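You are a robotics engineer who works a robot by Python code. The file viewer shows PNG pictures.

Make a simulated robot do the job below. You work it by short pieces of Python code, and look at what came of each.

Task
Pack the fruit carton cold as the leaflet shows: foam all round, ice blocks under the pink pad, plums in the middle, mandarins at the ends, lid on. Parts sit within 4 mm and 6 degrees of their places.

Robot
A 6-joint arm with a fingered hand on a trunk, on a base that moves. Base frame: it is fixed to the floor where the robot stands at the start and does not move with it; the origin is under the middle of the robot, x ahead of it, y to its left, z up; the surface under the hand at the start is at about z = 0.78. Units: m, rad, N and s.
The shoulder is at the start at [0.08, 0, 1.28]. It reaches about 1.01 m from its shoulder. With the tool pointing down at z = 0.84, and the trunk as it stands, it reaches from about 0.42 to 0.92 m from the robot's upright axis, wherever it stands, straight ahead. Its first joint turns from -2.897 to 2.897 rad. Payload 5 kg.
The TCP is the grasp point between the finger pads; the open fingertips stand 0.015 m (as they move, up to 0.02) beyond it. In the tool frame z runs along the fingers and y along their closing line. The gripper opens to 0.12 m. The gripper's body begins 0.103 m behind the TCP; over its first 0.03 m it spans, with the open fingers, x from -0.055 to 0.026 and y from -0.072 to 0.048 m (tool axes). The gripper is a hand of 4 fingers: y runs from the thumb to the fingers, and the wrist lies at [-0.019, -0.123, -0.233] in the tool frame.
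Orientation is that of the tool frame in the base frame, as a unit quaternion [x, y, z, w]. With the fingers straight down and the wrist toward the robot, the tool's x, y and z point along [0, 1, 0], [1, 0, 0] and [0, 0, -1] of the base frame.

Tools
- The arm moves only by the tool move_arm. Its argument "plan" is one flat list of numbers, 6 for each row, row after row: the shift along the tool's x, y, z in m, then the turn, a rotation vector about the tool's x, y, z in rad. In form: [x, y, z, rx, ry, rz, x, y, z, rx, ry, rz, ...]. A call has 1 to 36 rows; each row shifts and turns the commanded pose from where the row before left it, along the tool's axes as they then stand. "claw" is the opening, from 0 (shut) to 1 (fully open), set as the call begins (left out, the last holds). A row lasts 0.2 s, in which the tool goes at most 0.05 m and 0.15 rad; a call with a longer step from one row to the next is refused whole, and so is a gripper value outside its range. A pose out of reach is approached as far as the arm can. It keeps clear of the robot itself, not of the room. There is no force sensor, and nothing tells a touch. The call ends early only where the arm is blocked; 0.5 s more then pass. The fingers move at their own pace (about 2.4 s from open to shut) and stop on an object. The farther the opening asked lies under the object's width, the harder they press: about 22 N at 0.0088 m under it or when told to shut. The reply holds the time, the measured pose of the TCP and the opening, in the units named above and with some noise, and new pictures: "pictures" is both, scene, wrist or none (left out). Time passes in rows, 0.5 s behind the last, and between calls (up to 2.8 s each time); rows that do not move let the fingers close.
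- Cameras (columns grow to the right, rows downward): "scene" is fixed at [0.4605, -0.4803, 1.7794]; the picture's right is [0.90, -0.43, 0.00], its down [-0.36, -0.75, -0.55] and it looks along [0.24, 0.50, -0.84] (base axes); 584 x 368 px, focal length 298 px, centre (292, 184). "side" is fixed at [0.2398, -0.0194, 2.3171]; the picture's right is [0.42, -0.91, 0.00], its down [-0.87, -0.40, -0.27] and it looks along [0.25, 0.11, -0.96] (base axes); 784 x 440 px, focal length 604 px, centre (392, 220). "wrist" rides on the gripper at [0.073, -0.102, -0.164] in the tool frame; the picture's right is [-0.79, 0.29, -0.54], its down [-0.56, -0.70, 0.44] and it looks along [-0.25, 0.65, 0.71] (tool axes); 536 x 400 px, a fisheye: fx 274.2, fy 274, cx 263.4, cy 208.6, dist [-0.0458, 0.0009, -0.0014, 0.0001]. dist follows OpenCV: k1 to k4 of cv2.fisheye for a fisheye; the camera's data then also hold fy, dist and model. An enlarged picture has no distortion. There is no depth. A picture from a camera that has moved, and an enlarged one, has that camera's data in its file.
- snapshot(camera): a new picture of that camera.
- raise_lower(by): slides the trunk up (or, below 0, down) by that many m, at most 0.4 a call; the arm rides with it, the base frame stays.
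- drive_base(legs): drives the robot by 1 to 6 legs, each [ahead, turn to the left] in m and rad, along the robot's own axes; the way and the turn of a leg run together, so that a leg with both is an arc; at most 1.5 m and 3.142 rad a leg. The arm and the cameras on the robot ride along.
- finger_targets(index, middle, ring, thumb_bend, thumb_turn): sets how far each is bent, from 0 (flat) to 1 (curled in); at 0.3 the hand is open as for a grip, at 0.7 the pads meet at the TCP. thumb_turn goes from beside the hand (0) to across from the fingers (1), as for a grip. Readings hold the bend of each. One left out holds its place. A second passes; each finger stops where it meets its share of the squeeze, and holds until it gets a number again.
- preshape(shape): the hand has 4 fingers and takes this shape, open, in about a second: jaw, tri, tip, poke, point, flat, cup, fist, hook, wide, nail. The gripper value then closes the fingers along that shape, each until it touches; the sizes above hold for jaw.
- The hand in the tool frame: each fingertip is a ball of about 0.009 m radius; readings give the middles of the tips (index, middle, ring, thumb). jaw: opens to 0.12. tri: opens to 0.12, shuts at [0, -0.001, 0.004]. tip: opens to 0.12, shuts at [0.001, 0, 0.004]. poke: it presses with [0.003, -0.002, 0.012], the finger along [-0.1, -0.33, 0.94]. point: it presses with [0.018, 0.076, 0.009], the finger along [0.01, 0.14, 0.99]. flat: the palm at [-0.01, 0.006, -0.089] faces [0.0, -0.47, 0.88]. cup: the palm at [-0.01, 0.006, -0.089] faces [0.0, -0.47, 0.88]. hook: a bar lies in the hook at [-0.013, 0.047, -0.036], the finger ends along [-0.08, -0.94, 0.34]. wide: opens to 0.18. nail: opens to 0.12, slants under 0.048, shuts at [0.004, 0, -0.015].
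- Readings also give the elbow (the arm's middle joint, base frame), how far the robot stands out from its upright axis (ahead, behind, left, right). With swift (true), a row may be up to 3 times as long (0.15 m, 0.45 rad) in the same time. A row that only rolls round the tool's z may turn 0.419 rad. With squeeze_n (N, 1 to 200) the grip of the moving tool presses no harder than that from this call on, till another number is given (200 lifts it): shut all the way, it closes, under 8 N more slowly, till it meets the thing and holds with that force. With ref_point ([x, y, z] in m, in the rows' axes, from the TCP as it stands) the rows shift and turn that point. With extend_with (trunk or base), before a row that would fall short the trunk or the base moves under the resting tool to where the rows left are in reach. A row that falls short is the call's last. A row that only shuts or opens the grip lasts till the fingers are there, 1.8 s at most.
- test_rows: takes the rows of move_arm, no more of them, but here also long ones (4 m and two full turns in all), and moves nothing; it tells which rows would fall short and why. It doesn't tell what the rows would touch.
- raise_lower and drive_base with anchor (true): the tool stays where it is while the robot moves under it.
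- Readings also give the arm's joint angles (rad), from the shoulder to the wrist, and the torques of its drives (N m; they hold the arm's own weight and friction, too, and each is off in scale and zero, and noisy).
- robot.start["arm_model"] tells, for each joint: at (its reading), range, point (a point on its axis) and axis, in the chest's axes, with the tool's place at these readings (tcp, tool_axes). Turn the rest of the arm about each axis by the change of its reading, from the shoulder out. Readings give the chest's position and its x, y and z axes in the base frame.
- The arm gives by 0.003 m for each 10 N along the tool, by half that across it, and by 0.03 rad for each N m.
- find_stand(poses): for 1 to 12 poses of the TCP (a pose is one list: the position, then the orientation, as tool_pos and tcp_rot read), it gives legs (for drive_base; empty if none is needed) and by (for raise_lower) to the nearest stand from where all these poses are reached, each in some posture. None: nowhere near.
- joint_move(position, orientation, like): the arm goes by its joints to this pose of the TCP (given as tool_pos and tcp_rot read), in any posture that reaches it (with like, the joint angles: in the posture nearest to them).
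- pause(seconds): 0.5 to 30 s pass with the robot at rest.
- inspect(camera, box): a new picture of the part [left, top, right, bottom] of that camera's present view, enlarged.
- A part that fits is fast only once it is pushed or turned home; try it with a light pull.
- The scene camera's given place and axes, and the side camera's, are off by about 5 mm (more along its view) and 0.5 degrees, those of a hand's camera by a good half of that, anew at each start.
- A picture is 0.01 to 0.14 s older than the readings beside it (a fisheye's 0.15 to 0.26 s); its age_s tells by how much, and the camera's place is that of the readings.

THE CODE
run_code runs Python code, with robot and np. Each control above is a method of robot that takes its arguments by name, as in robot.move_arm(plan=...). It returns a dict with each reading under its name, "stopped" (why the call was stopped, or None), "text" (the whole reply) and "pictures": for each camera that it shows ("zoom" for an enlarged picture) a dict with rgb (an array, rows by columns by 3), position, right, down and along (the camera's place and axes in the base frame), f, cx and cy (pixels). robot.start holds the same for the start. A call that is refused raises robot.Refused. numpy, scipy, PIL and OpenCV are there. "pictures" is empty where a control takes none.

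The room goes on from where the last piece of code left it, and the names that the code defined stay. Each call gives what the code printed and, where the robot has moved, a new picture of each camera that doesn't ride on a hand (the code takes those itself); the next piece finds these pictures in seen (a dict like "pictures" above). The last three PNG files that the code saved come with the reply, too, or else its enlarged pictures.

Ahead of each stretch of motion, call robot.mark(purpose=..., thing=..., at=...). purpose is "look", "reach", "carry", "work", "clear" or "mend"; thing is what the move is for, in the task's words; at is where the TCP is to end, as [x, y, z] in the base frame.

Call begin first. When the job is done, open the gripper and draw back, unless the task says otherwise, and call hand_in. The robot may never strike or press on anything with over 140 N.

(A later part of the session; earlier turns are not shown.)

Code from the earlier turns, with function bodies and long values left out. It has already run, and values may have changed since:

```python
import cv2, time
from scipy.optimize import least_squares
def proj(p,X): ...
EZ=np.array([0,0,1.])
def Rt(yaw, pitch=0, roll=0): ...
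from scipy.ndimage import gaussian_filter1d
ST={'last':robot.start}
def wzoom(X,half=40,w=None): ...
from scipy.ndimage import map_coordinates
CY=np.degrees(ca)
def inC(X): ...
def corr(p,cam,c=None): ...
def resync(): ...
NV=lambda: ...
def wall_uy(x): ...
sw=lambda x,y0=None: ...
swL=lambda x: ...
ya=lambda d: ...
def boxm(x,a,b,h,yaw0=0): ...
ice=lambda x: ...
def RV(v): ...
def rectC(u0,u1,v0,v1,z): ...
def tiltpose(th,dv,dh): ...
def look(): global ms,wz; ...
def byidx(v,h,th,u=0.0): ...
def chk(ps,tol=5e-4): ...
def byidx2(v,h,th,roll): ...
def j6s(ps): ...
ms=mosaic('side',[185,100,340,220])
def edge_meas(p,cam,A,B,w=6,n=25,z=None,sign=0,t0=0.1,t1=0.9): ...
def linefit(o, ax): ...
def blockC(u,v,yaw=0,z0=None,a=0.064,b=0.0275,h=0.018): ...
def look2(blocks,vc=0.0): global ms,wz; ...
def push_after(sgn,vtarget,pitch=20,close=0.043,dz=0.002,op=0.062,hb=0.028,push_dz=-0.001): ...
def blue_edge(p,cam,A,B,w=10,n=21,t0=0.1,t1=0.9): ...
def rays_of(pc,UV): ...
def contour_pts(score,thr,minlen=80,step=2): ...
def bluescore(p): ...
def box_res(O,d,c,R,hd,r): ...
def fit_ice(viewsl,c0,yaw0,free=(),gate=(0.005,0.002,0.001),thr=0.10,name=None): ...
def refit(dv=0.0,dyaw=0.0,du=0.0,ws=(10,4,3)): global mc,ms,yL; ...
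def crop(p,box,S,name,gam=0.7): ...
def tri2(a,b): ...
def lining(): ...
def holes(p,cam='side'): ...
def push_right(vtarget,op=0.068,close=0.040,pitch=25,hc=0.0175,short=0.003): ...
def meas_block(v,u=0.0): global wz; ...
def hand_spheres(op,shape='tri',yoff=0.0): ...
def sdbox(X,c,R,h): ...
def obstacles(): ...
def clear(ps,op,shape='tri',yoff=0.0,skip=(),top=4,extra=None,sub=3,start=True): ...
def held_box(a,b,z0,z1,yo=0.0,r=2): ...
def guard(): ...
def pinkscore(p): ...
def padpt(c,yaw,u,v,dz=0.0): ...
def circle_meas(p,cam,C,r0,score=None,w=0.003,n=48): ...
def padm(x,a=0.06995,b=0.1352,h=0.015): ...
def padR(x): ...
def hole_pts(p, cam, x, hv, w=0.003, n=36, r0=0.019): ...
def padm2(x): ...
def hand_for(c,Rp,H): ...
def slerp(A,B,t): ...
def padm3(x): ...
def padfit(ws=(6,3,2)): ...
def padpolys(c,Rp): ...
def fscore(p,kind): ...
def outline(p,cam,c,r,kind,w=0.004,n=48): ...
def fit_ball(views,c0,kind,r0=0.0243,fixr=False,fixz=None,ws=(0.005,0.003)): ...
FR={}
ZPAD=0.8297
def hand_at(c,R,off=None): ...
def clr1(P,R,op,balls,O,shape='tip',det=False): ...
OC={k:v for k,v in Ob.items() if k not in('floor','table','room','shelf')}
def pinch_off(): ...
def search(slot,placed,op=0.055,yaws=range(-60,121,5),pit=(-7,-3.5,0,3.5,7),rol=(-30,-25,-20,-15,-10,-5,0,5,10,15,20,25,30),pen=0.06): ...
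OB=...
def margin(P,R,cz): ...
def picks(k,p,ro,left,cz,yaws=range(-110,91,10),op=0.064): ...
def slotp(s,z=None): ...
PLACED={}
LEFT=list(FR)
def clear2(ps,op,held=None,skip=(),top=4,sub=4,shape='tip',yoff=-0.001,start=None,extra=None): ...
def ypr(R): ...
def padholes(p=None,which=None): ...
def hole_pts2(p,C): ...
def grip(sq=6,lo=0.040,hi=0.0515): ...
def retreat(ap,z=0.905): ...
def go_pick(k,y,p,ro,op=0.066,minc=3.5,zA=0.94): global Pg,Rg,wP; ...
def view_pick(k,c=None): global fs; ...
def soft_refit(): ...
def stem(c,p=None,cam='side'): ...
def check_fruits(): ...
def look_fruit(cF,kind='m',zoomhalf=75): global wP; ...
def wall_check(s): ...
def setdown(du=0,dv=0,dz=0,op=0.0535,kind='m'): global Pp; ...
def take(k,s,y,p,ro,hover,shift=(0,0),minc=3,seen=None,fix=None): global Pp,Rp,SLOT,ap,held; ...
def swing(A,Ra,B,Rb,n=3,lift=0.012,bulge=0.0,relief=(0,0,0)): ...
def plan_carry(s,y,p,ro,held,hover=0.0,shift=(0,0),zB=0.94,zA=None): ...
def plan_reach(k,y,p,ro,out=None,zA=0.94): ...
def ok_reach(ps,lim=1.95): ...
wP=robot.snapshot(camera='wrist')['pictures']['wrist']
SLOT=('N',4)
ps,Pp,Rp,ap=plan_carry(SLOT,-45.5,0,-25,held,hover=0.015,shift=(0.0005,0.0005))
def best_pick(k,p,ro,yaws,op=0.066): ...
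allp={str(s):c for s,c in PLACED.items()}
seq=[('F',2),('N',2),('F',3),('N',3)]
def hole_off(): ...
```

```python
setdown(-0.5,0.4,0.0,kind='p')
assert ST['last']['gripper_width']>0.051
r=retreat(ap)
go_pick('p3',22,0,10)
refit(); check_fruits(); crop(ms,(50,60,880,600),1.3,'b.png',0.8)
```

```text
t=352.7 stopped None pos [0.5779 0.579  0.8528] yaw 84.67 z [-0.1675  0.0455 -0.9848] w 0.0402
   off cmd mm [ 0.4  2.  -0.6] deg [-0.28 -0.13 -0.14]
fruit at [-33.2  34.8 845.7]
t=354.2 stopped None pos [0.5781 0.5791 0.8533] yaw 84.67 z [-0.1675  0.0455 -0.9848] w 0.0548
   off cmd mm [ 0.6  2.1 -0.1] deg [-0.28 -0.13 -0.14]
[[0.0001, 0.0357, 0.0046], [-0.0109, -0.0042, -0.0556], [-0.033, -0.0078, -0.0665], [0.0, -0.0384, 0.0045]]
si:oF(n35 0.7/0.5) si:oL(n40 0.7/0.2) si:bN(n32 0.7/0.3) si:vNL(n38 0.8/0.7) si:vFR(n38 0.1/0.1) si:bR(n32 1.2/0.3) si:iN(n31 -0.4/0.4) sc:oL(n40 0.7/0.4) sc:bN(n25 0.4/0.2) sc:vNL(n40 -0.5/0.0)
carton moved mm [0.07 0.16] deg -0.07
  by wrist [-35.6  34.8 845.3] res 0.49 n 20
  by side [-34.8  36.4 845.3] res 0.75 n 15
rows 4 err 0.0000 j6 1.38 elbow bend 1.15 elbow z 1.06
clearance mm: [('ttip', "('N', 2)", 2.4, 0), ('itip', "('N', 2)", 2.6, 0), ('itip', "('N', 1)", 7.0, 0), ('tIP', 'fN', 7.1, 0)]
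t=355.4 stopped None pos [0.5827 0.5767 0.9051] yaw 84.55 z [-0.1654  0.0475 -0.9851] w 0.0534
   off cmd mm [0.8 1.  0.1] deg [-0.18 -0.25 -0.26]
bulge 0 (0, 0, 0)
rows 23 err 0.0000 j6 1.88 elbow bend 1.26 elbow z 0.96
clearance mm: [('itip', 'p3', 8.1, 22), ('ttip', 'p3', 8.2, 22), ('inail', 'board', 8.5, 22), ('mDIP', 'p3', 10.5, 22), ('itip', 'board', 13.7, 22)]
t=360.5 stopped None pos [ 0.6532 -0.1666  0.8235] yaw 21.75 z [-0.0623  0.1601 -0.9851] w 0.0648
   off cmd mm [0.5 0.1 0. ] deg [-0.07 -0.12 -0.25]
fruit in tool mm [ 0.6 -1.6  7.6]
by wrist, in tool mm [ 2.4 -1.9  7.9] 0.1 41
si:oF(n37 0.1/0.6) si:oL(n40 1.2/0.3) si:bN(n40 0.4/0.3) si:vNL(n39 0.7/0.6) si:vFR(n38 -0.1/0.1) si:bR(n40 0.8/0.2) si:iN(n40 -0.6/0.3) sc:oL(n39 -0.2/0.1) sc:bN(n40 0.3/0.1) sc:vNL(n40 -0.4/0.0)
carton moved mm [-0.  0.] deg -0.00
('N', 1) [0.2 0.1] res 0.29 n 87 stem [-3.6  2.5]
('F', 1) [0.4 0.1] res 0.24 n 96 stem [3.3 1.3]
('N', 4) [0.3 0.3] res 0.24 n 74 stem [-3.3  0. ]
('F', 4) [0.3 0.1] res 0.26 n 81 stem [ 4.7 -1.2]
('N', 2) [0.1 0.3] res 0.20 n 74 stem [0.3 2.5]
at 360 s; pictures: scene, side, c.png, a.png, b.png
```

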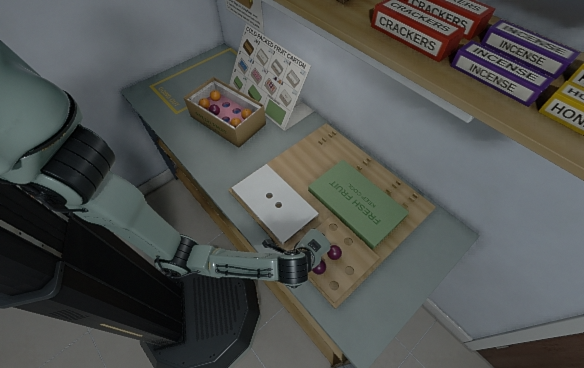

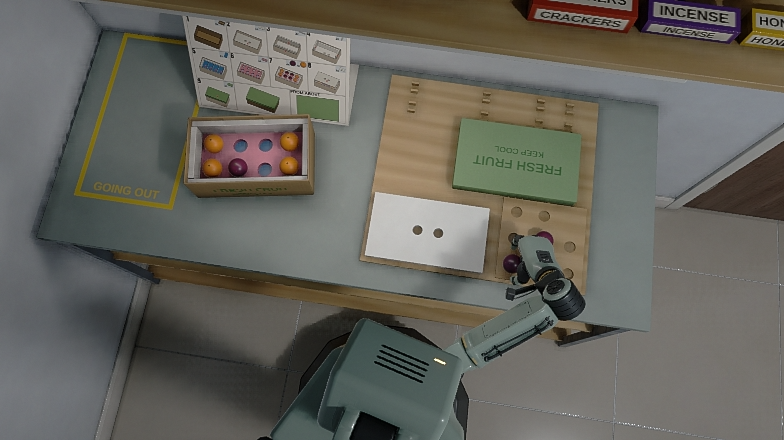

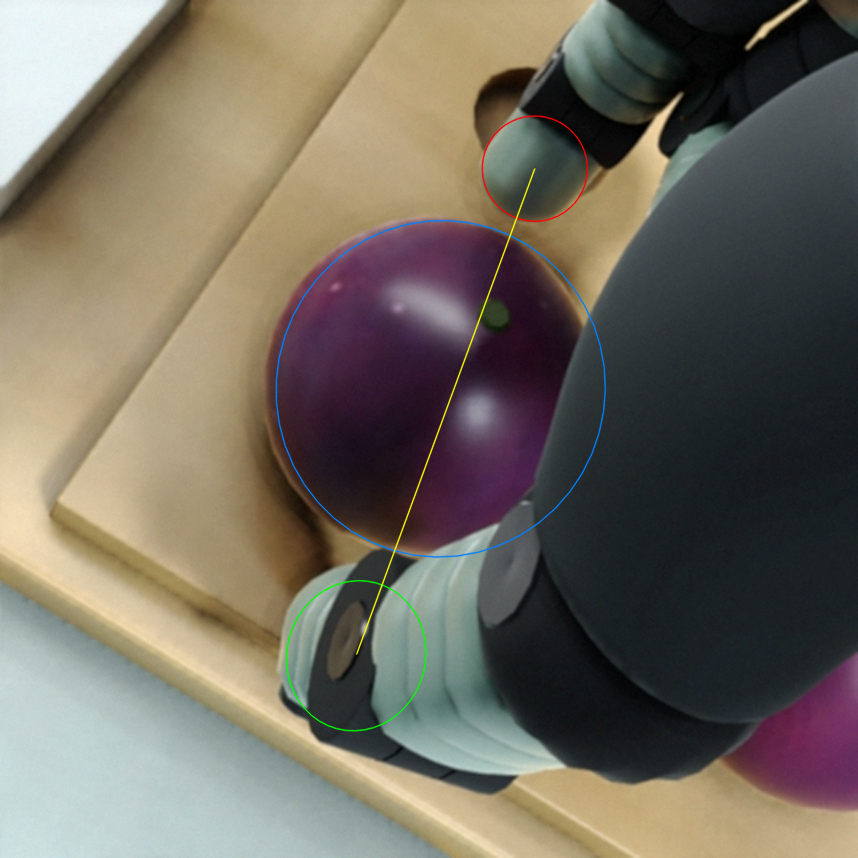

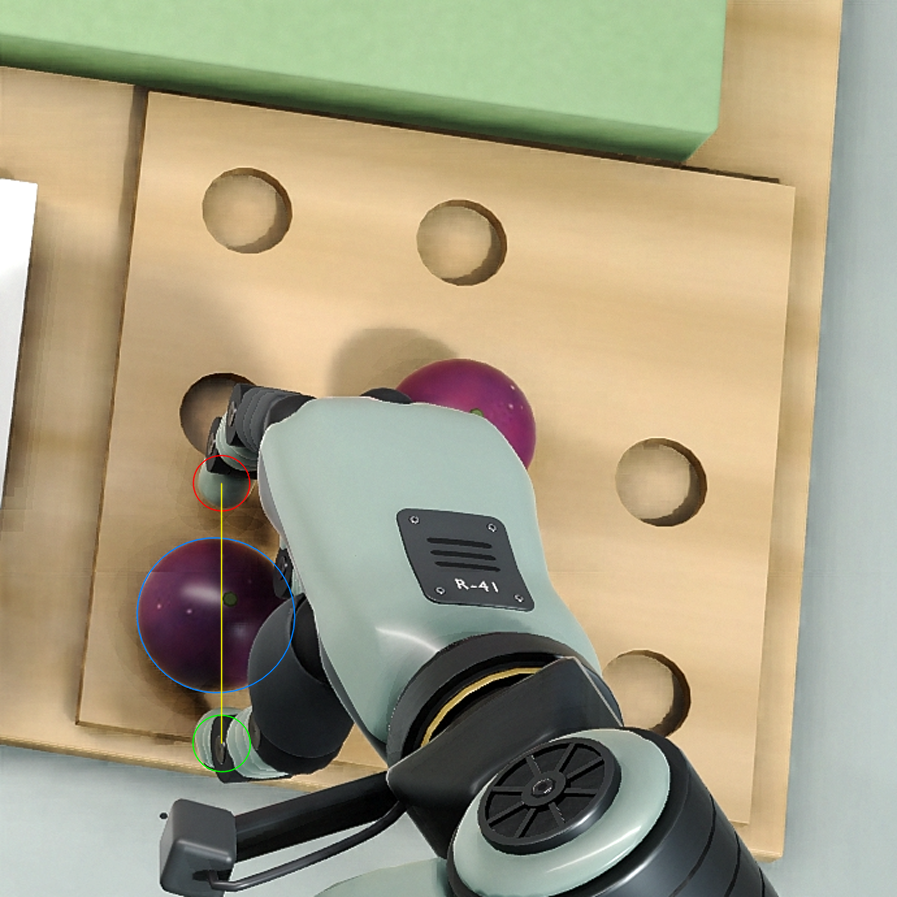

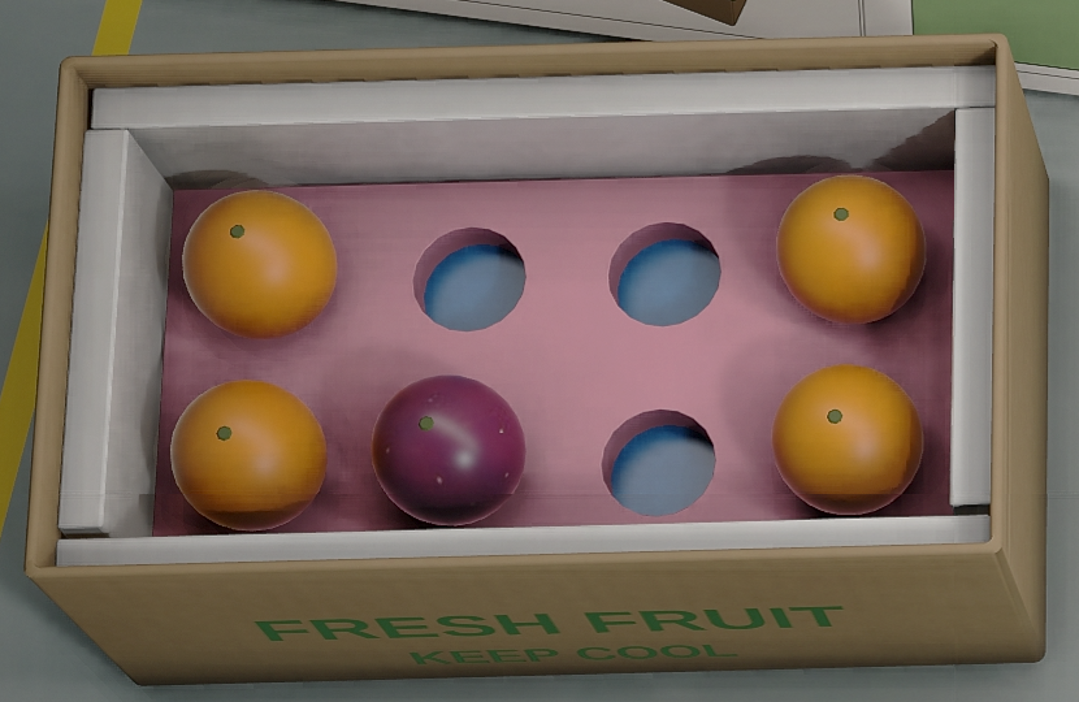

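```python
take('p3',('N',3),56,0,10,0.012,shift=(-0.0005,-0.0012),seen=(2.0,-1.7,7.9),fix=(1.5,-0.5,0.8))
hole_off()
```

```text
bulge 0 (0, 0, 0)
rows 24 err 0.0000 j6 1.89 elbow bend 1.28 elbow z 0.96
clearance mm: [('inail', 'board', 8.6, 0), ('ttip', "('N', 4)", 9.1, 23), ('tIP', 'fN', 9.7, 23), ('ttip', 'fN', 11.0, 23)]
clearance mm: [('inail', 'pad', 3.6, 0), ('tnail', 'pad', 5.4, 0), ('tIP', 'fN', 6.2, 0), ('ttip', "('N', 4)", 6.6, 0)]
t=361.4 stopped None pos [ 0.6514 -0.1665  0.8252] yaw 21.75 z [-0.0623  0.1601 -0.9851] w 0.047
   off cmd mm [-0.2 -1.1  2.3] deg [-0.07 -0.12 -0.25]
[[0.0002, 0.0304, 0.0053], [-0.0109, -0.0042, -0.0556], [-0.033, -0.0078, -0.0665], [-0.0003, -0.0364, 0.0046]]
t=366.6 stopped None pos [0.6078 0.5184 0.863 ] yaw 82.78 z [-0.1689  0.0147 -0.9855] w 0.0443
   off cmd mm [-0.9  1.  -2.2] deg [-0.41 -0.2  -0.02]
[[0.0002, 0.0267, 0.0037], [-0.0111, -0.0028, -0.0698], [-0.0332, -0.0063, -0.0772], [-0.0007, -0.0358, 0.0035]]
fruit at [-34.  -32.7 856.1] aim [-33.6 -33.9 858.3]
si:oF(n37 0.0/0.7) si:oL(n40 0.8/0.2) si:bN(n39 0.6/0.2) si:vNL(n40 0.8/0.6) si:vFR(n16 2.8/0.9) si:iN(n39 -0.5/0.2) sc:oL(n35 0.8/0.3) sc:bN(n33 0.4/0.2) sc:vNL(n40 -0.5/0.0)
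carton moved mm [0.05 0.15] deg -0.06
  by wrist [-35.6 -33.4 856.1] res 0.42 n 13
  by side [-33.8 -33.6 856.1] res 0.13 n 11
  hand off by ('F', 2) [0.4 1.3] res 0.95 48
at 367 s; pictures: scene, side, c.png, a.png
```

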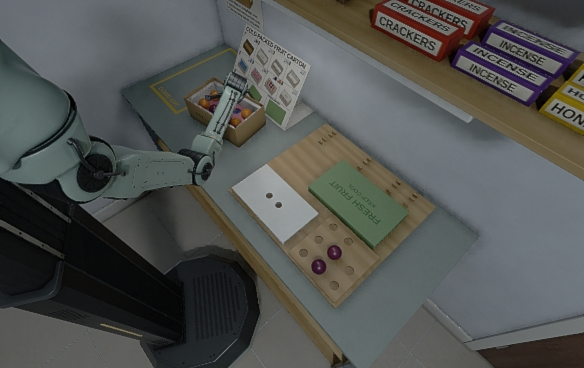

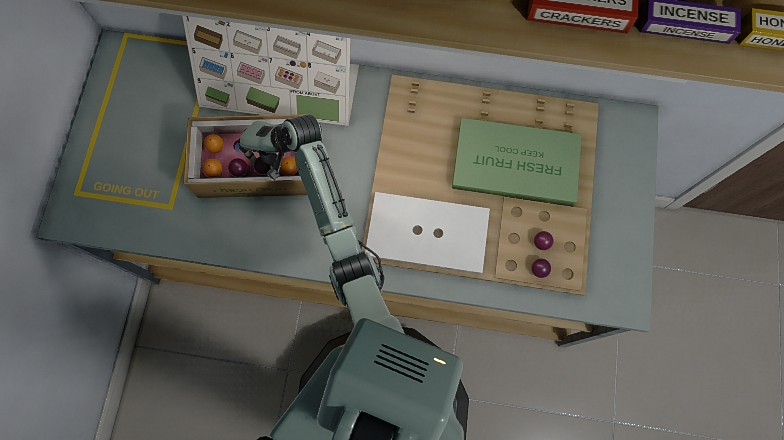

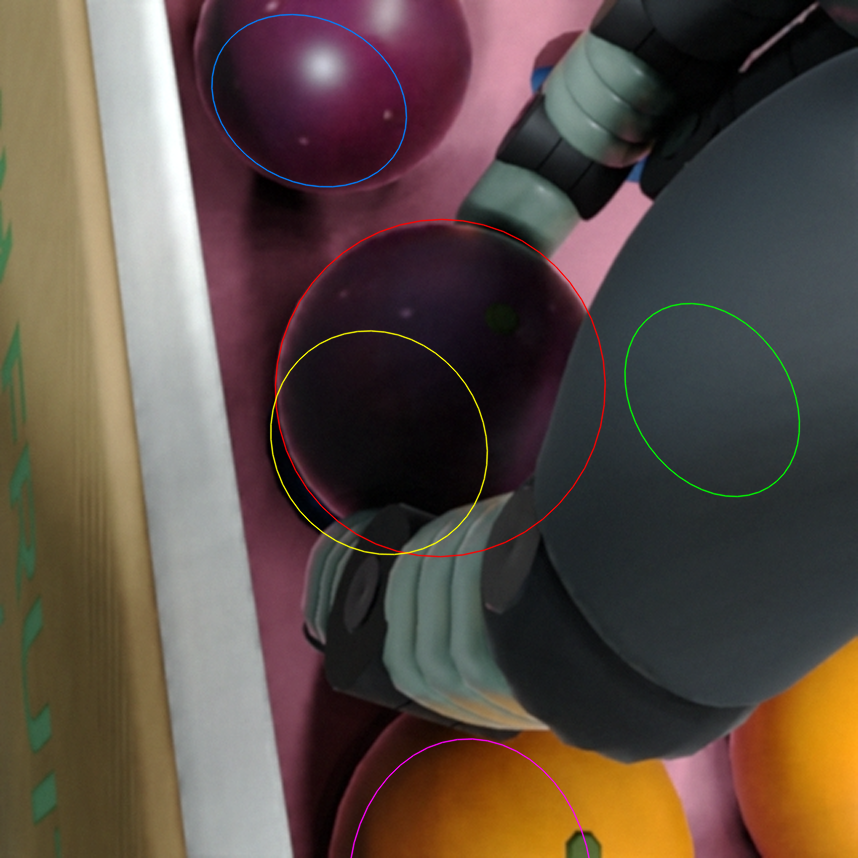

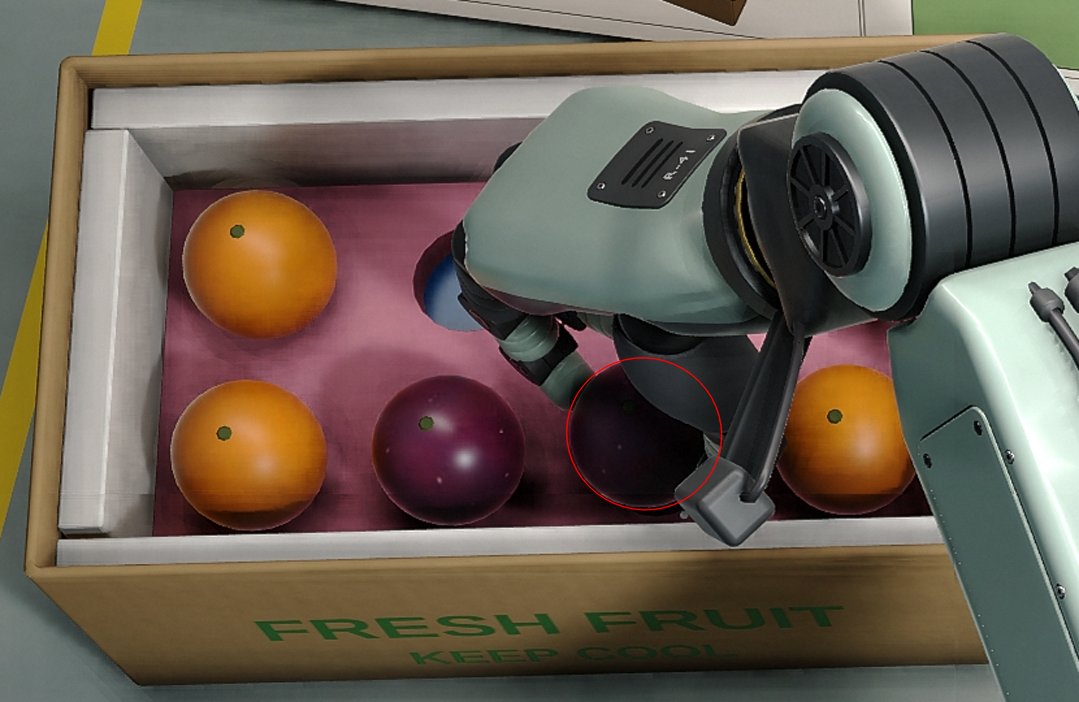

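```python
setdown(0.5,0.0,1.2,kind='p')
assert ST['last']['gripper_width']>0.051
r=retreat(ap)
print(best_pick('p1',-4,-12,range(44,76,4)))
go_pick('p1',58,-4,-12)
refit(); check_fruits(); crop(ms,(50,60,880,600),1.3,'b.png',0.8)
```

```text
t=367.6 stopped None pos [0.6082 0.5178 0.8538] yaw 82.77 z [-0.1687  0.0167 -0.9855] w 0.0443
   off cmd mm [ 0.1  0.  -0.6] deg [-0.3  -0.21 -0.03]
fruit at [-33.9 -33.4 846.9]
t=369.1 stopped None pos [0.6082 0.5178 0.8542] yaw 82.77 z [-0.1687  0.0167 -0.9855] w 0.0537
   off cmd mm [ 0.1  0.  -0.2] deg [-0.3  -0.21 -0.03]
[[-0.0002, 0.0352, 0.0045], [-0.0122, -0.0042, -0.0589], [-0.0327, -0.0074, -0.0677], [0.0004, -0.037, 0.0032]]
si:oF(n37 0.0/0.7) si:oL(n40 0.6/0.2) si:bN(n39 0.6/0.2) si:vNL(n38 1.0/0.7) si:vFR(n16 1.6/1.1) si:bR(n8 -0.4/1.1) si:iN(n37 -0.6/0.3) sc:oL(n36 0.6/0.4) sc:bN(n29 0.5/0.3) sc:vNL(n40 -0.4/0.0)
carton moved mm [0.05 0.23] deg -0.04
  by wrist [-39.1 -29.6 845.3] res 0.80 n 33
  by side [-34.8 -26.7 845.3] res 0.79 n 22
rows 4 err 0.0000 j6 1.48 elbow bend 1.27 elbow z 1.04
clearance mm: [('itip', "('N', 3)", 2.4, 0), ('ttip', "('N', 3)", 2.9, 0), ('ttip', "('N', 4)", 6.4, 0), ('tIP', 'fN', 6.7, 0)]
t=370.4 stopped None pos [0.6121 0.5183 0.9038] yaw 82.77 z [-0.1668  0.0166 -0.9859] w 0.0538
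   off cmd mm [-0.4  1.1 -1.2] deg [-0.31 -0.32 -0.03]
[(44, 3.6), (48, 6.1), (52, 8.8), (56, 11.7), (60, 14.7), (64, 17.8), (68, 21.0)]
bulge 0 (0, 0, 0)
rows 22 err 0.0000 j6 1.89 elbow bend 1.37 elbow z 0.97
clearance mm: [('tnail', 'board', 7.4, 21), ('itip', 'p1', 8.1, 21), ('ttip', 'p1', 8.2, 21), ('mDIP', 'p1', 10.5, 21), ('inail', 'board', 11.6, 21)]
t=375.2 stopped None pos [ 0.74   -0.2131  0.823 ] yaw 58.06 z [ 0.2103 -0.0527 -0.9762] w 0.0645
   off cmd mm [-0.1  0.4 -0.8] deg [-0.04  0.13  0.06]
fruit in tool mm [ 0.  -1.3  6.8]
by wrist, in tool mm [ 0.3 -1.3  6.7] 0.2 31
si:oF(n37 0.1/0.6) si:oL(n40 1.2/0.3) si:bN(n40 0.4/0.3) si:vNL(n39 0.7/0.6) si:vFR(n38 -0.1/0.1) si:bR(n40 0.8/0.2) si:iN(n40 -0.6/0.3) sc:oL(n39 -0.2/0.1) sc:bN(n40 0.3/0.1) sc:vNL(n40 -0.4/0.0)
carton moved mm [-0. -0.] deg 0.00
('N', 1) [0.2 0. ] res 0.31 n 86 stem [-3.5  2.6]
('F', 1) [0.4 0.1] res 0.25 n 96 stem [3.2 1.4]
('N', 4) [0.3 0.3] res 0.13 n 74 stem [-3.4 -0.2]
('F', 4) [0.3 0.1] res 0.31 n 81 stem [ 4.6 -1.4]
('N', 2) [0.1 0.2] res 0.25 n 76 stem [0.3 2.6]
('N', 3) [0.1 0.4] res 0.21 n 78 stem [-6.8  4.1]
at 375 s; pictures: scene, side, c.png, a.png, b.png
```

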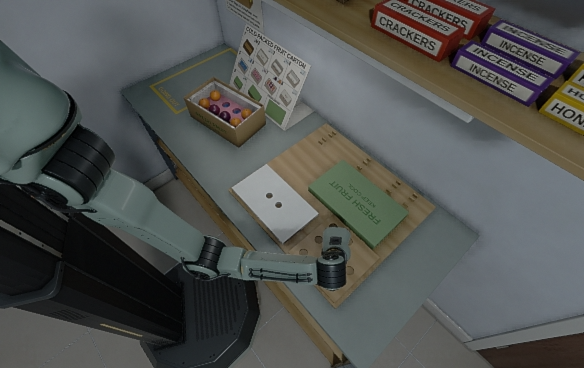

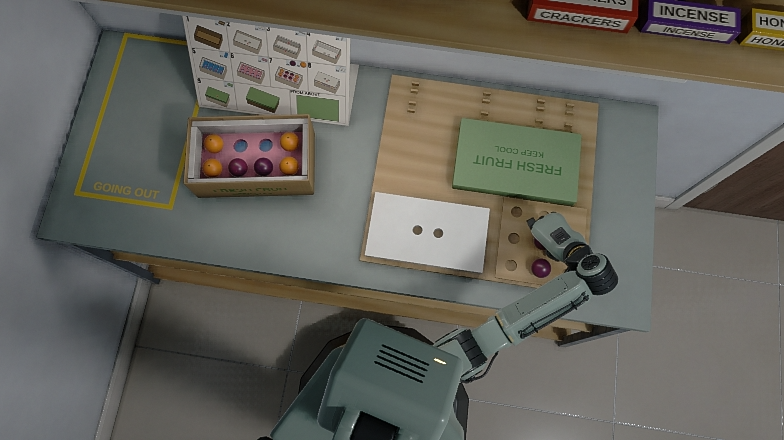

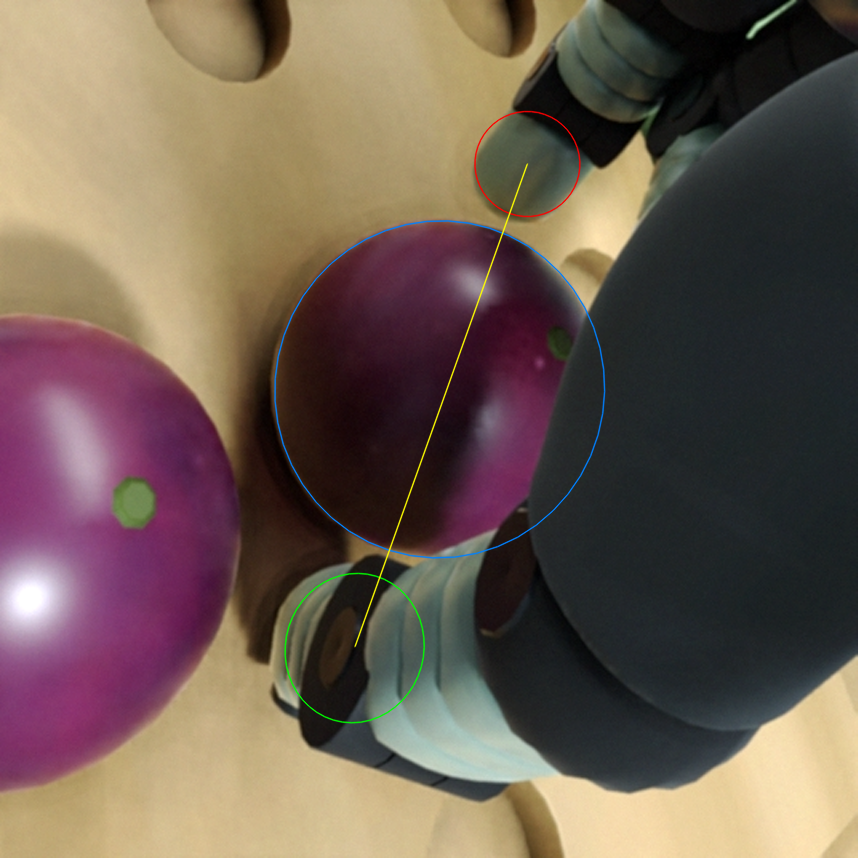

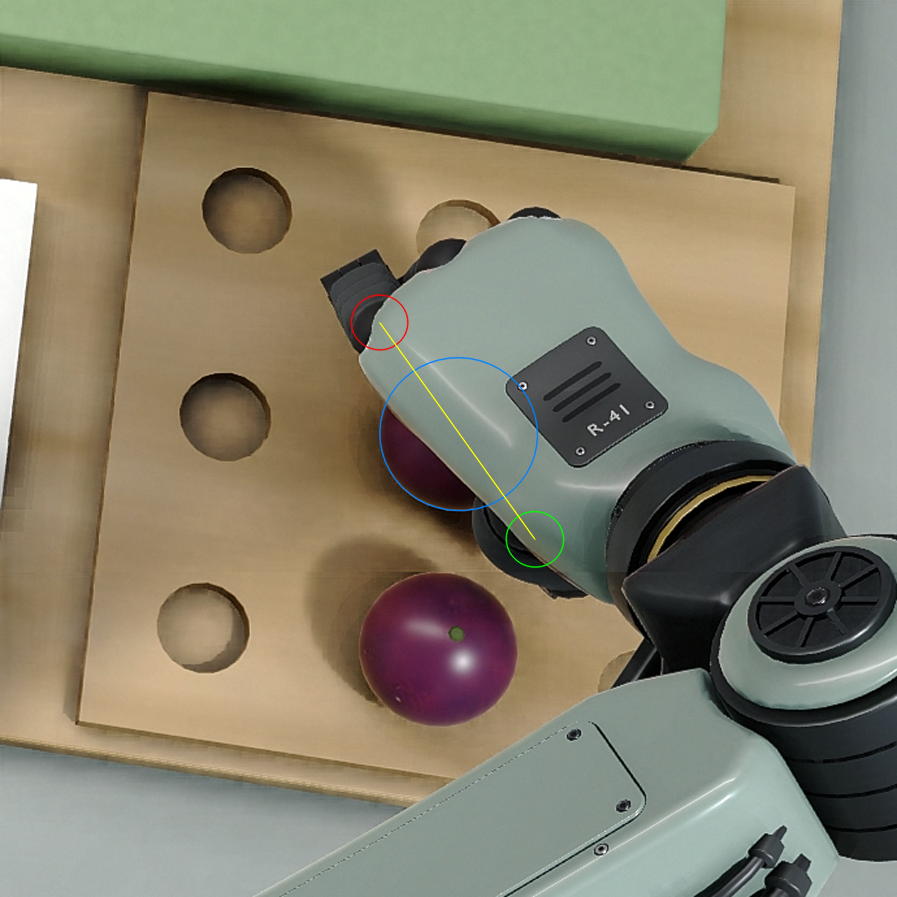

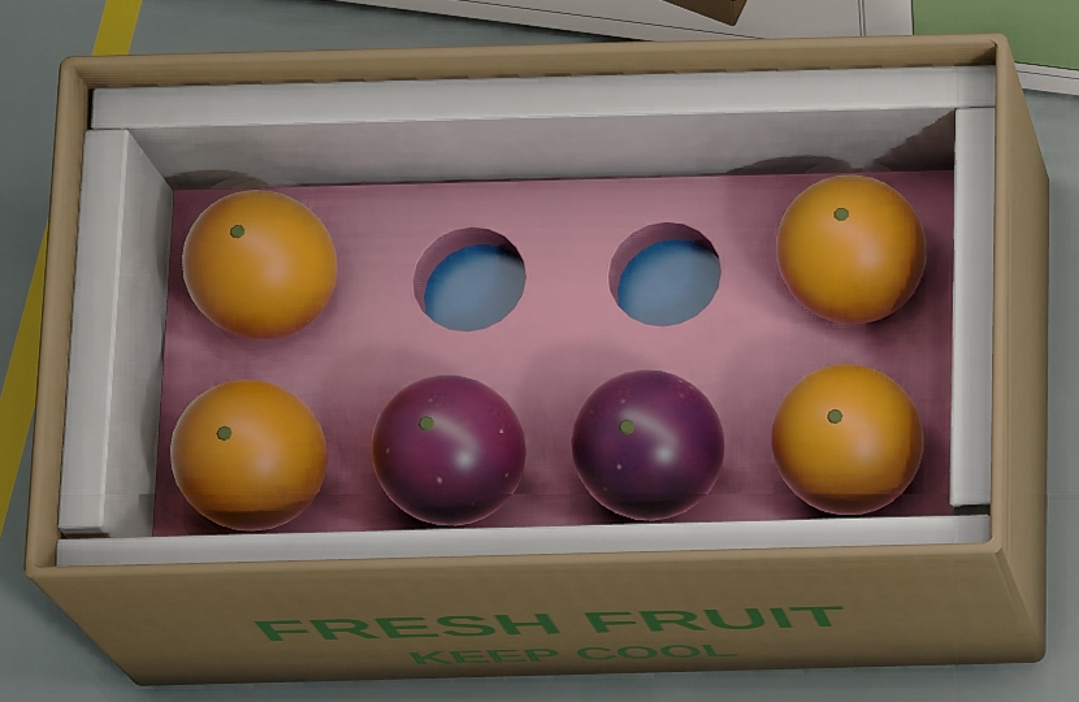

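```python
def fscore(p,kind):
    a=cv2.GaussianBlur(p['rgb'].astype(np.float32),(0,0),0.6); s=a.sum(2)+10
    if kind=='m': return (a[...,0]-a[...,2])/s
    if kind=='d': return -0.25*np.log(s)
    return (a[...,2]+a[...,0]-2*a[...,1])/s
take('p1',('F',2),53,-4,-12,0.010,shift=(0,-0.001),seen=(0.3,-1.3,6.8))
hole_off()
wz=wzoom(slotp(('F',2),0.85),105,wP)
for s in (('F',1),('N',2),('N',3),('N',1)):
    try:
        w_=wzoom(PLACED[s],50,wP); x,e,n=fit_ball([(w_,'wrist')],PLACED[s],'m' if s[1] in (1,4) else 'd',r0=0.0247,fixr=True,fixz=0.8453); print(' hand off by fruit',s,np.round(inC(PLACED[s])-inC(x[:3]),1)[:2],round(e,2),n)
    except Exception as ex: pass
```

```text
bulge 0 (0, 0, 0)
rows 27 err 0.0000 j6 1.83 elbow bend 1.14 elbow z 0.97
clearance mm: [('tnail', 'board', 8.7, 0), ('iDIP', 'fF', 9.9, 26), ('inail', 'board', 11.4, 0), ('itip', 'fF', 12.1, 26)]
clearance mm: [('tnail', 'pad', 2.7, 0), ('inail', 'pad', 5.9, 0), ('iDIP', 'fF', 6.5, 0), ('iDIP', "('F', 1)", 7.3, 0)]
t=376.9 stopped None pos [ 0.74   -0.2129  0.8231] yaw 57.92 z [ 0.2103 -0.053  -0.9762] w 0.0459
   off cmd mm [-0.1  0.6 -0.7] deg [-0.02  0.12 -0.08]
[[0.0012, 0.0281, 0.0047], [-0.0126, -0.0038, -0.0622], [-0.0326, -0.0084, -0.0701], [-0.0006, -0.0352, 0.0027]]
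t=382.9 stopped None pos [0.6342 0.6073 0.8631] yaw 79.55 z [ 0.2183  0.0272 -0.9755] w 0.0423
   off cmd mm [-0.8 -0.3 -0. ] deg [-0.13 -0.09 -0.26]
[[-0.0003, 0.028, 0.0057], [-0.0125, -0.0019, -0.07], [-0.0326, -0.0063, -0.0784], [-0.0016, -0.0336, 0.0042]]
fruit at [ 32.1  33.5 856.3] aim [ 33.   33.5 856.3]
si:oF(n30 0.5/0.5) si:oL(n38 0.7/0.2) si:bN(n30 0.6/0.2) si:vNL(n39 0.8/0.6) si:vFR(n38 0.0/0.1) si:bR(n40 1.1/0.2) si:iN(n28 -0.5/0.3) sc:oL(n17 1.6/0.9) sc:bN(n30 0.5/0.4) sc:vNL(n25 -0.5/0.2)
carton moved mm [0.06 0.15] deg -0.06
  by wrist [ 33.3  33.4 856.3] res 0.26 n 29
  by side [ 40.8  35.  856.3] res 0.08 n 3
  hand off by ('F', 3) [-0.3  0.4] res 0.12 48
 hand off by fruit ('F', 1) [-1.6 -0.1] 0.26 48
 hand off by fruit ('N', 2) [-1.   0.2] 0.18 34
 hand off by fruit ('N', 3) [-0.8  0.5] 0.11 38
 hand off by fruit ('N', 1) [-1.   0.2] 0.19 48
at 383 s; pictures: scene, side, c.png, a.png
```

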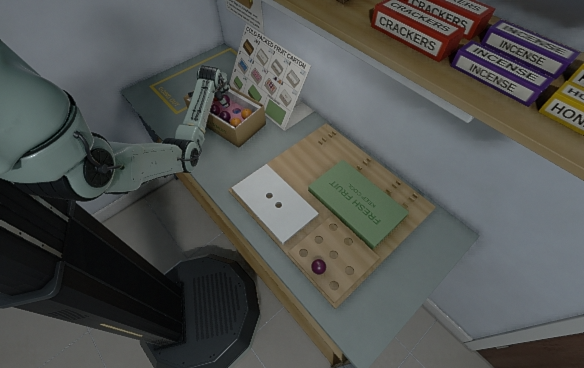

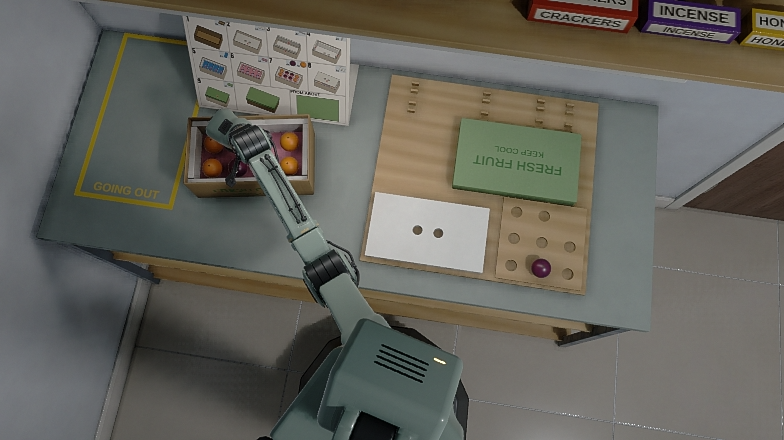

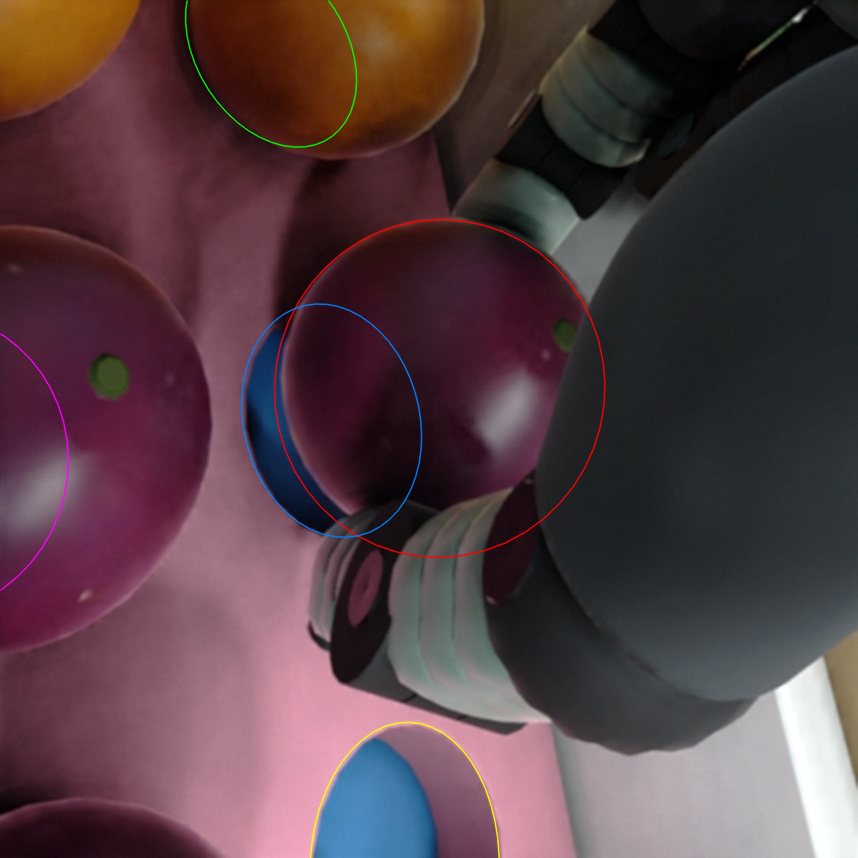

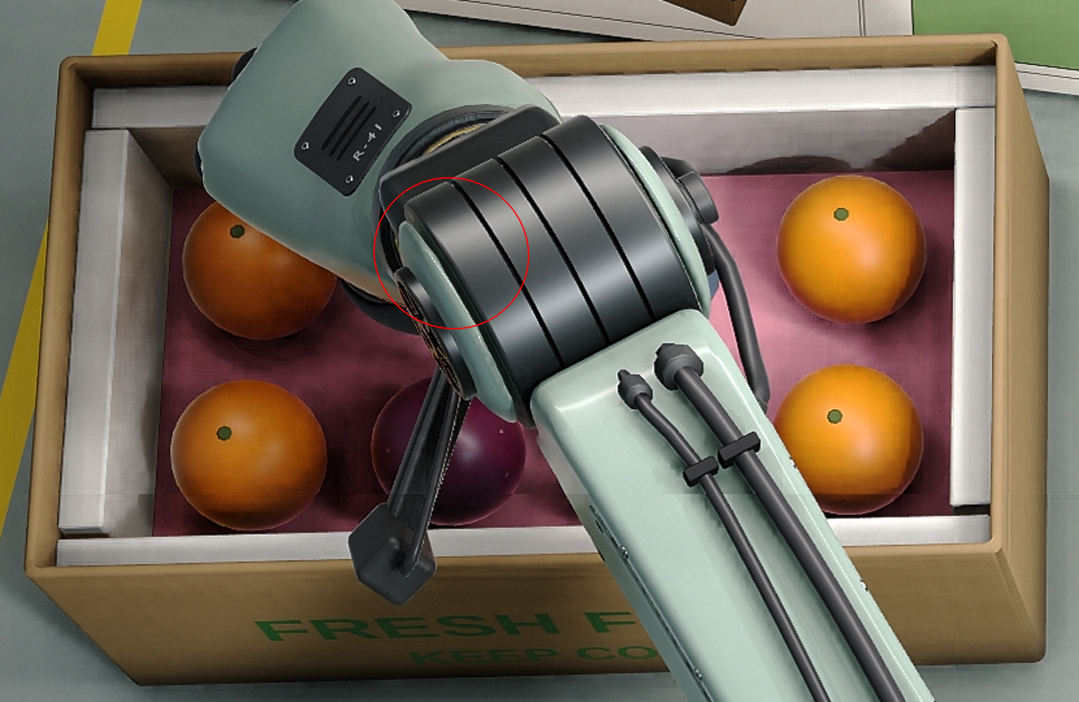

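```python
setdown(0.5,0.4,-0.8,kind='p')
assert ST['last']['gripper_width']>0.051
r=retreat(ap)
go_pick('p4',30,-4,-12)
refit(); check_fruits(); crop(ms,(50,60,880,600),1.3,'b.png',0.8)
```

```text
t=383.7 stopped None pos [0.6366 0.6091 0.8516] yaw 79.56 z [ 0.2162  0.0274 -0.976 ] w 0.0423
   off cmd mm [ 0.3  0.8 -0.7] deg [-0.12  0.04 -0.24]
fruit at [ 35.1  34.1 844.8]
t=385.2 stopped None pos [0.6368 0.6094 0.8519] yaw 79.55 z [ 0.2183  0.0272 -0.9755] w 0.0532
   off cmd mm [ 0.5  1.1 -0.4] deg [-0.13 -0.09 -0.26]
[[0.0, 0.0347, 0.0048], [-0.0118, -0.0034, -0.0601], [-0.0324, -0.0079, -0.0683], [0.0001, -0.037, 0.004]]
si:oF(n30 0.5/0.5) si:oL(n40 0.7/0.2) si:bN(n32 0.6/0.2) si:vNL(n38 0.8/0.6) si:vFR(n39 0.0/0.1) si:bR(n40 1.2/0.3) si:iN(n28 -0.4/0.3) sc:oL(n21 1.2/0.7) sc:bN(n30 0.4/0.3) sc:vNL(n28 -0.6/0.1)
carton moved mm [0.04 0.16] deg -0.08
  by wrist [ 33.7  34.1 845.3] res 0.48 n 31
  by side [ 43.   34.3 845.3] res 0.06 n 5
rows 5 err 0.0000 j6 1.15 elbow bend 1.12 elbow z 1.06
clearance mm: [('ttip', "('F', 2)", 1.4, 0), ('itip', "('F', 2)", 3.0, 0), ('iDIP', 'fF', 5.9, 0), ('iDIP', "('F', 1)", 7.3, 0)]
t=386.6 stopped None pos [0.6309 0.6079 0.9055] yaw 79.57 z [ 0.2185  0.0292 -0.9754] w 0.0532
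   off cmd mm [0.3 0.4 0.5] deg [-0.01 -0.1  -0.24]
bulge 0 (0, 0, 0)
rows 24 err 0.0000 j6 1.69 elbow bend 1.27 elbow z 0.96
clearance mm: [('itip', 'p4', 8.1, 23), ('ttip', 'p4', 8.2, 23), ('mDIP', 'p4', 10.5, 23), ('tnail', 'board', 11.5, 23), ('inail', 'board', 11.6, 23)]
t=391.8 stopped None pos [ 0.6706 -0.2317  0.8247] yaw 30.03 z [ 0.1652 -0.1468 -0.9753] w 0.0643
   off cmd mm [-0.5  1.9  1. ] deg [-0.05 -0.12  0.02]
fruit in tool mm [-1.2 -1.6  8.8]
by wrist, in tool mm [-1.9 -0.3  9.1] 0.28 34
si:oF(n37 0.1/0.6) si:oL(n40 1.2/0.3) si:bN(n40 0.4/0.3) si:vNL(n39 0.7/0.6) si:vFR(n38 -0.1/0.1) si:bR(n40 0.8/0.2) si:iN(n40 -0.6/0.3) sc:oL(n39 -0.2/0.1) sc:bN(n40 0.3/0.1) sc:vNL(n40 -0.4/0.0)
carton moved mm [ 0. -0.] deg 0.00
('N', 1) [0.2 0. ] res 0.26 n 87 stem [-3.6  2.6]
('F', 1) [0.4 0. ] res 0.24 n 96 stem [3.2 1.6]
('N', 4) [0.2 0.3] res 0.16 n 74 stem [-3.3 -0.1]
('F', 4) [0.3 0.2] res 0.27 n 81 stem [ 4.6 -1.4]
('N', 2) [0.1 0.2] res 0.21 n 75 stem [0.2 2.7]
('N', 3) [0.2 0.4] res 0.20 n 76 stem [-6.9  4.1]
('F', 2) [0.5 0.1] res 0.35 n 91 stem [-3.6  2.4]
at 392 s; pictures: scene, side, c.png, a.png, b.png
```

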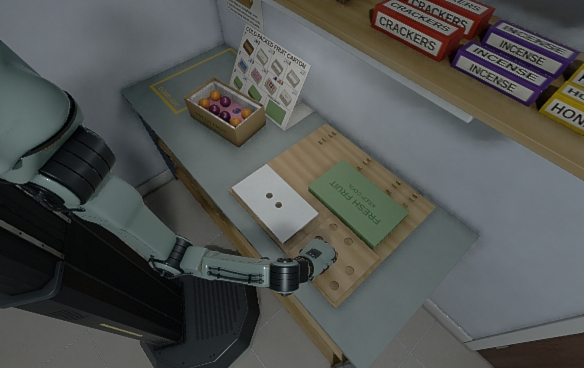

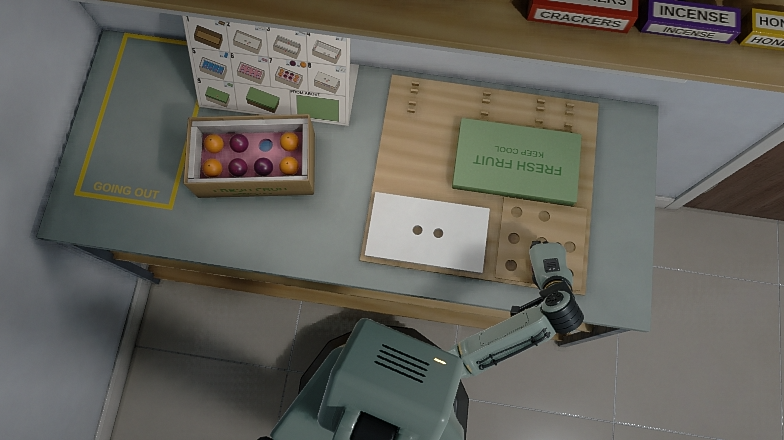

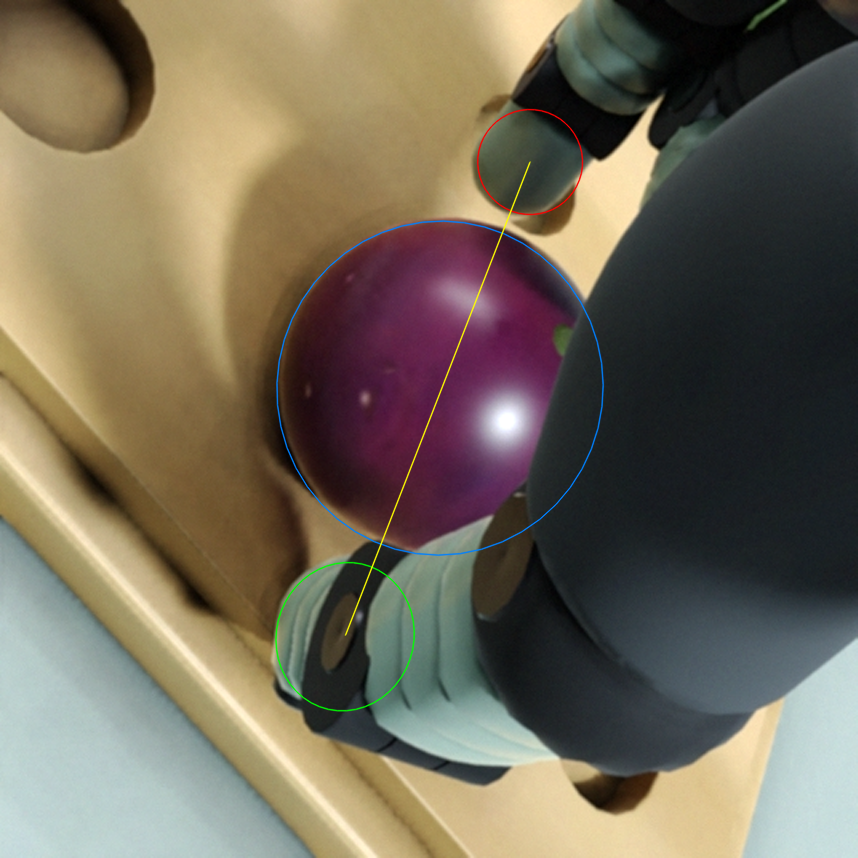

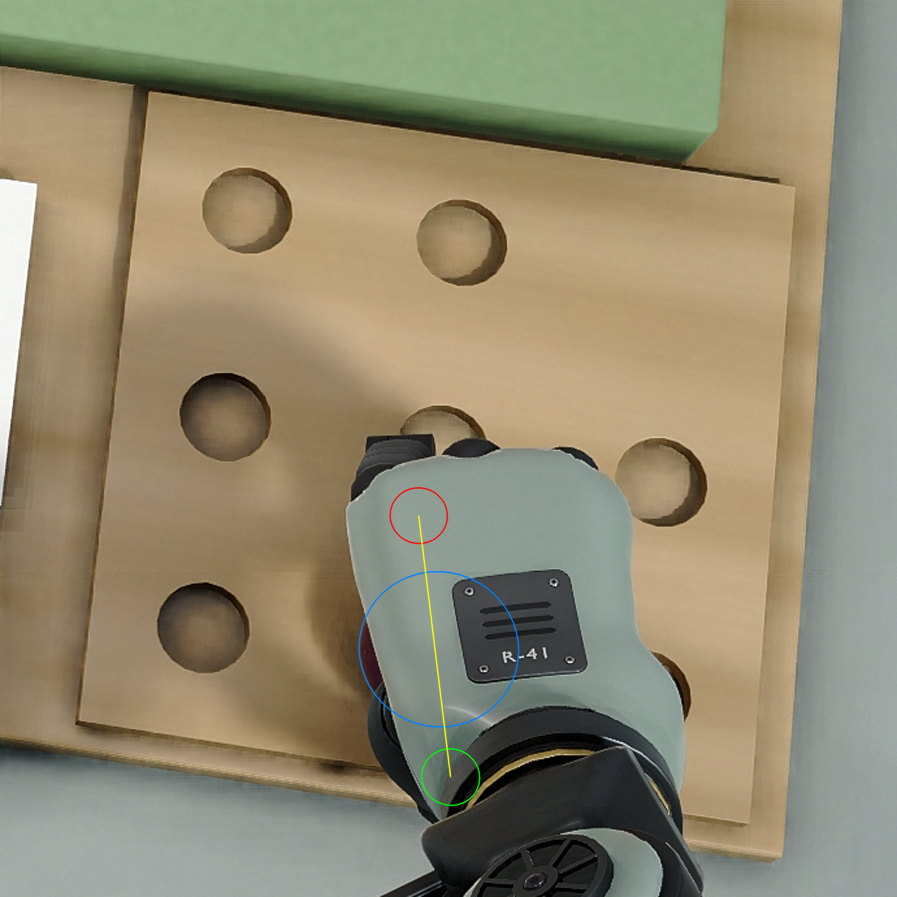

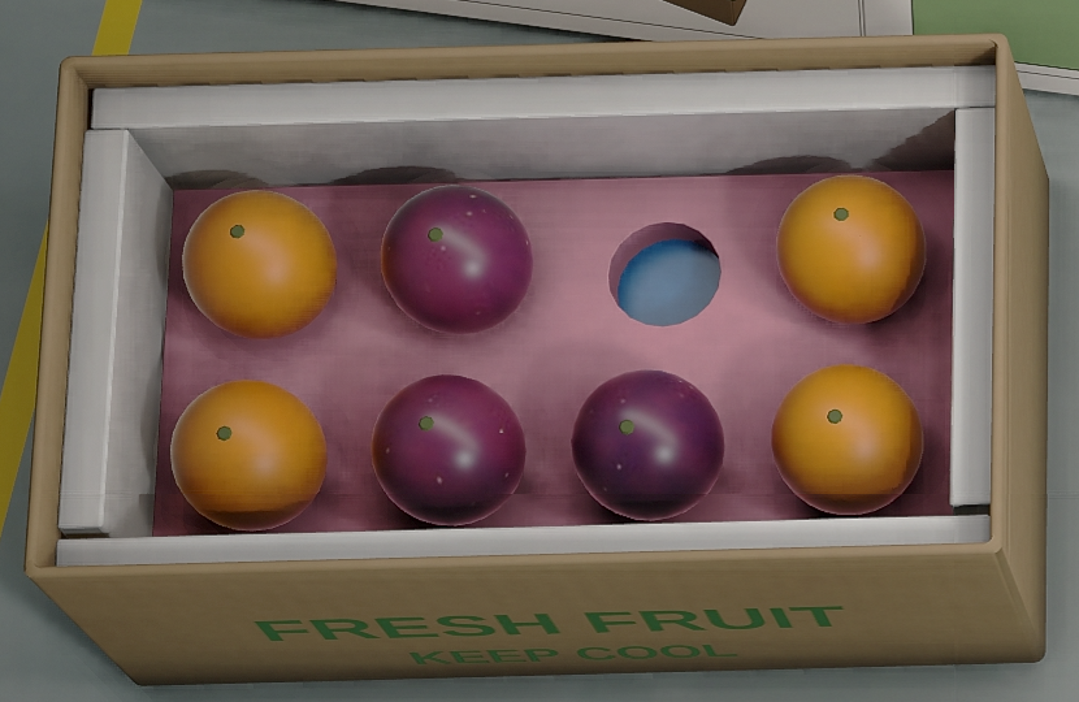

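```python
take('p4',('F',3),53,-4,-12,0.010,shift=(0,-0.0006),seen=(-1.6,-0.8,9.0),fix=(-1.8,0,1.9))
def fruit_off(which):
    for s in which:
        try:
            w_=wzoom(PLACED[s],50,wP); x,e,n=fit_ball([(w_,'wrist')],PLACED[s],'m' if s[1] in (1,4) else 'd',r0=0.0247,fixr=True,fixz=0.8453); print(' hand off by fruit',s,np.round(inC(PLACED[s])-inC(x[:3]),1)[:2],round(e,2),n)
        except Exception as ex: pass
fruit_off([('F',2),('N',2),('N',3),('N',4),('F',4)])
```

```text
bulge 0 (0, 0, 0)
rows 26 err 0.0000 j6 1.69 elbow bend 1.29 elbow z 0.96
clearance mm: [('tnail', 'board', 7.3, 0), ('inail', 'board', 9.9, 0), ('iDIP', 'fF', 10.3, 25), ('ttip', "('F', 4)", 12.3, 25)]
clearance mm: [('tnail', 'pad', 2.9, 0), ('inail', 'pad', 6.1, 0), ('iDIP', 'fF', 6.9, 0), ('iDIP', "('F', 2)", 7.2, 0)]
t=392.7 stopped None pos [ 0.672  -0.235   0.8227] yaw 30.03 z [ 0.1652 -0.1468 -0.9753] w 0.0495
   off cmd mm [-0.3  0.4  0.4] deg [-0.05 -0.12  0.02]
[[-0.0004, 0.0317, 0.0056], [-0.0118, -0.005, -0.0553], [-0.0331, -0.0077, -0.0651], [-0.0004, -0.0376, 0.0038]]
t=398.5 stopped None pos [0.6657 0.5483 0.8629] yaw 79.66 z [ 0.216   0.0256 -0.9761] w 0.0427
   off cmd mm [ 1.3 -0.1 -0.5] deg [-0.25  0.05 -0.14]
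[[0.0001, 0.0269, 0.0056], [-0.0111, -0.0027, -0.0704], [-0.0322, -0.0049, -0.0779], [-0.0002, -0.035, 0.0026]]
fruit at [ 34.1 -33.  855.8] aim [ 33.  -32.3 856.3]
si:oF(n31 0.7/0.4) si:oL(n40 0.7/0.2) si:bN(n33 0.7/0.2) si:vNL(n37 0.7/0.7) si:vFR(n38 0.0/0.1) si:bR(n34 1.2/0.4) si:iN(n30 -0.4/0.3) sc:oL(n37 0.6/0.4) sc:bN(n25 0.3/0.2) sc:vNL(n40 -0.6/0.0)
carton moved mm [0.07 0.17] deg -0.08
  by wrist [ 32.1 -32.4 855.8] res 0.34 n 32
  by side [ 37.7 -32.9 855.8] res 0.08 n 4
 hand off by fruit ('F', 2) [-2.9  0.8] 0.17 18
 hand off by fruit ('N', 2) [-2.1  1. ] 0.21 36
 hand off by fruit ('N', 3) [-1.7  1. ] 0.25 42
 hand off by fruit ('N', 4) [-1.5  1.2] 0.14 48
 hand off by fruit ('F', 4) [-1.7  1.1] 0.24 41
at 398 s; pictures: scene, side, c.png, a.png
```

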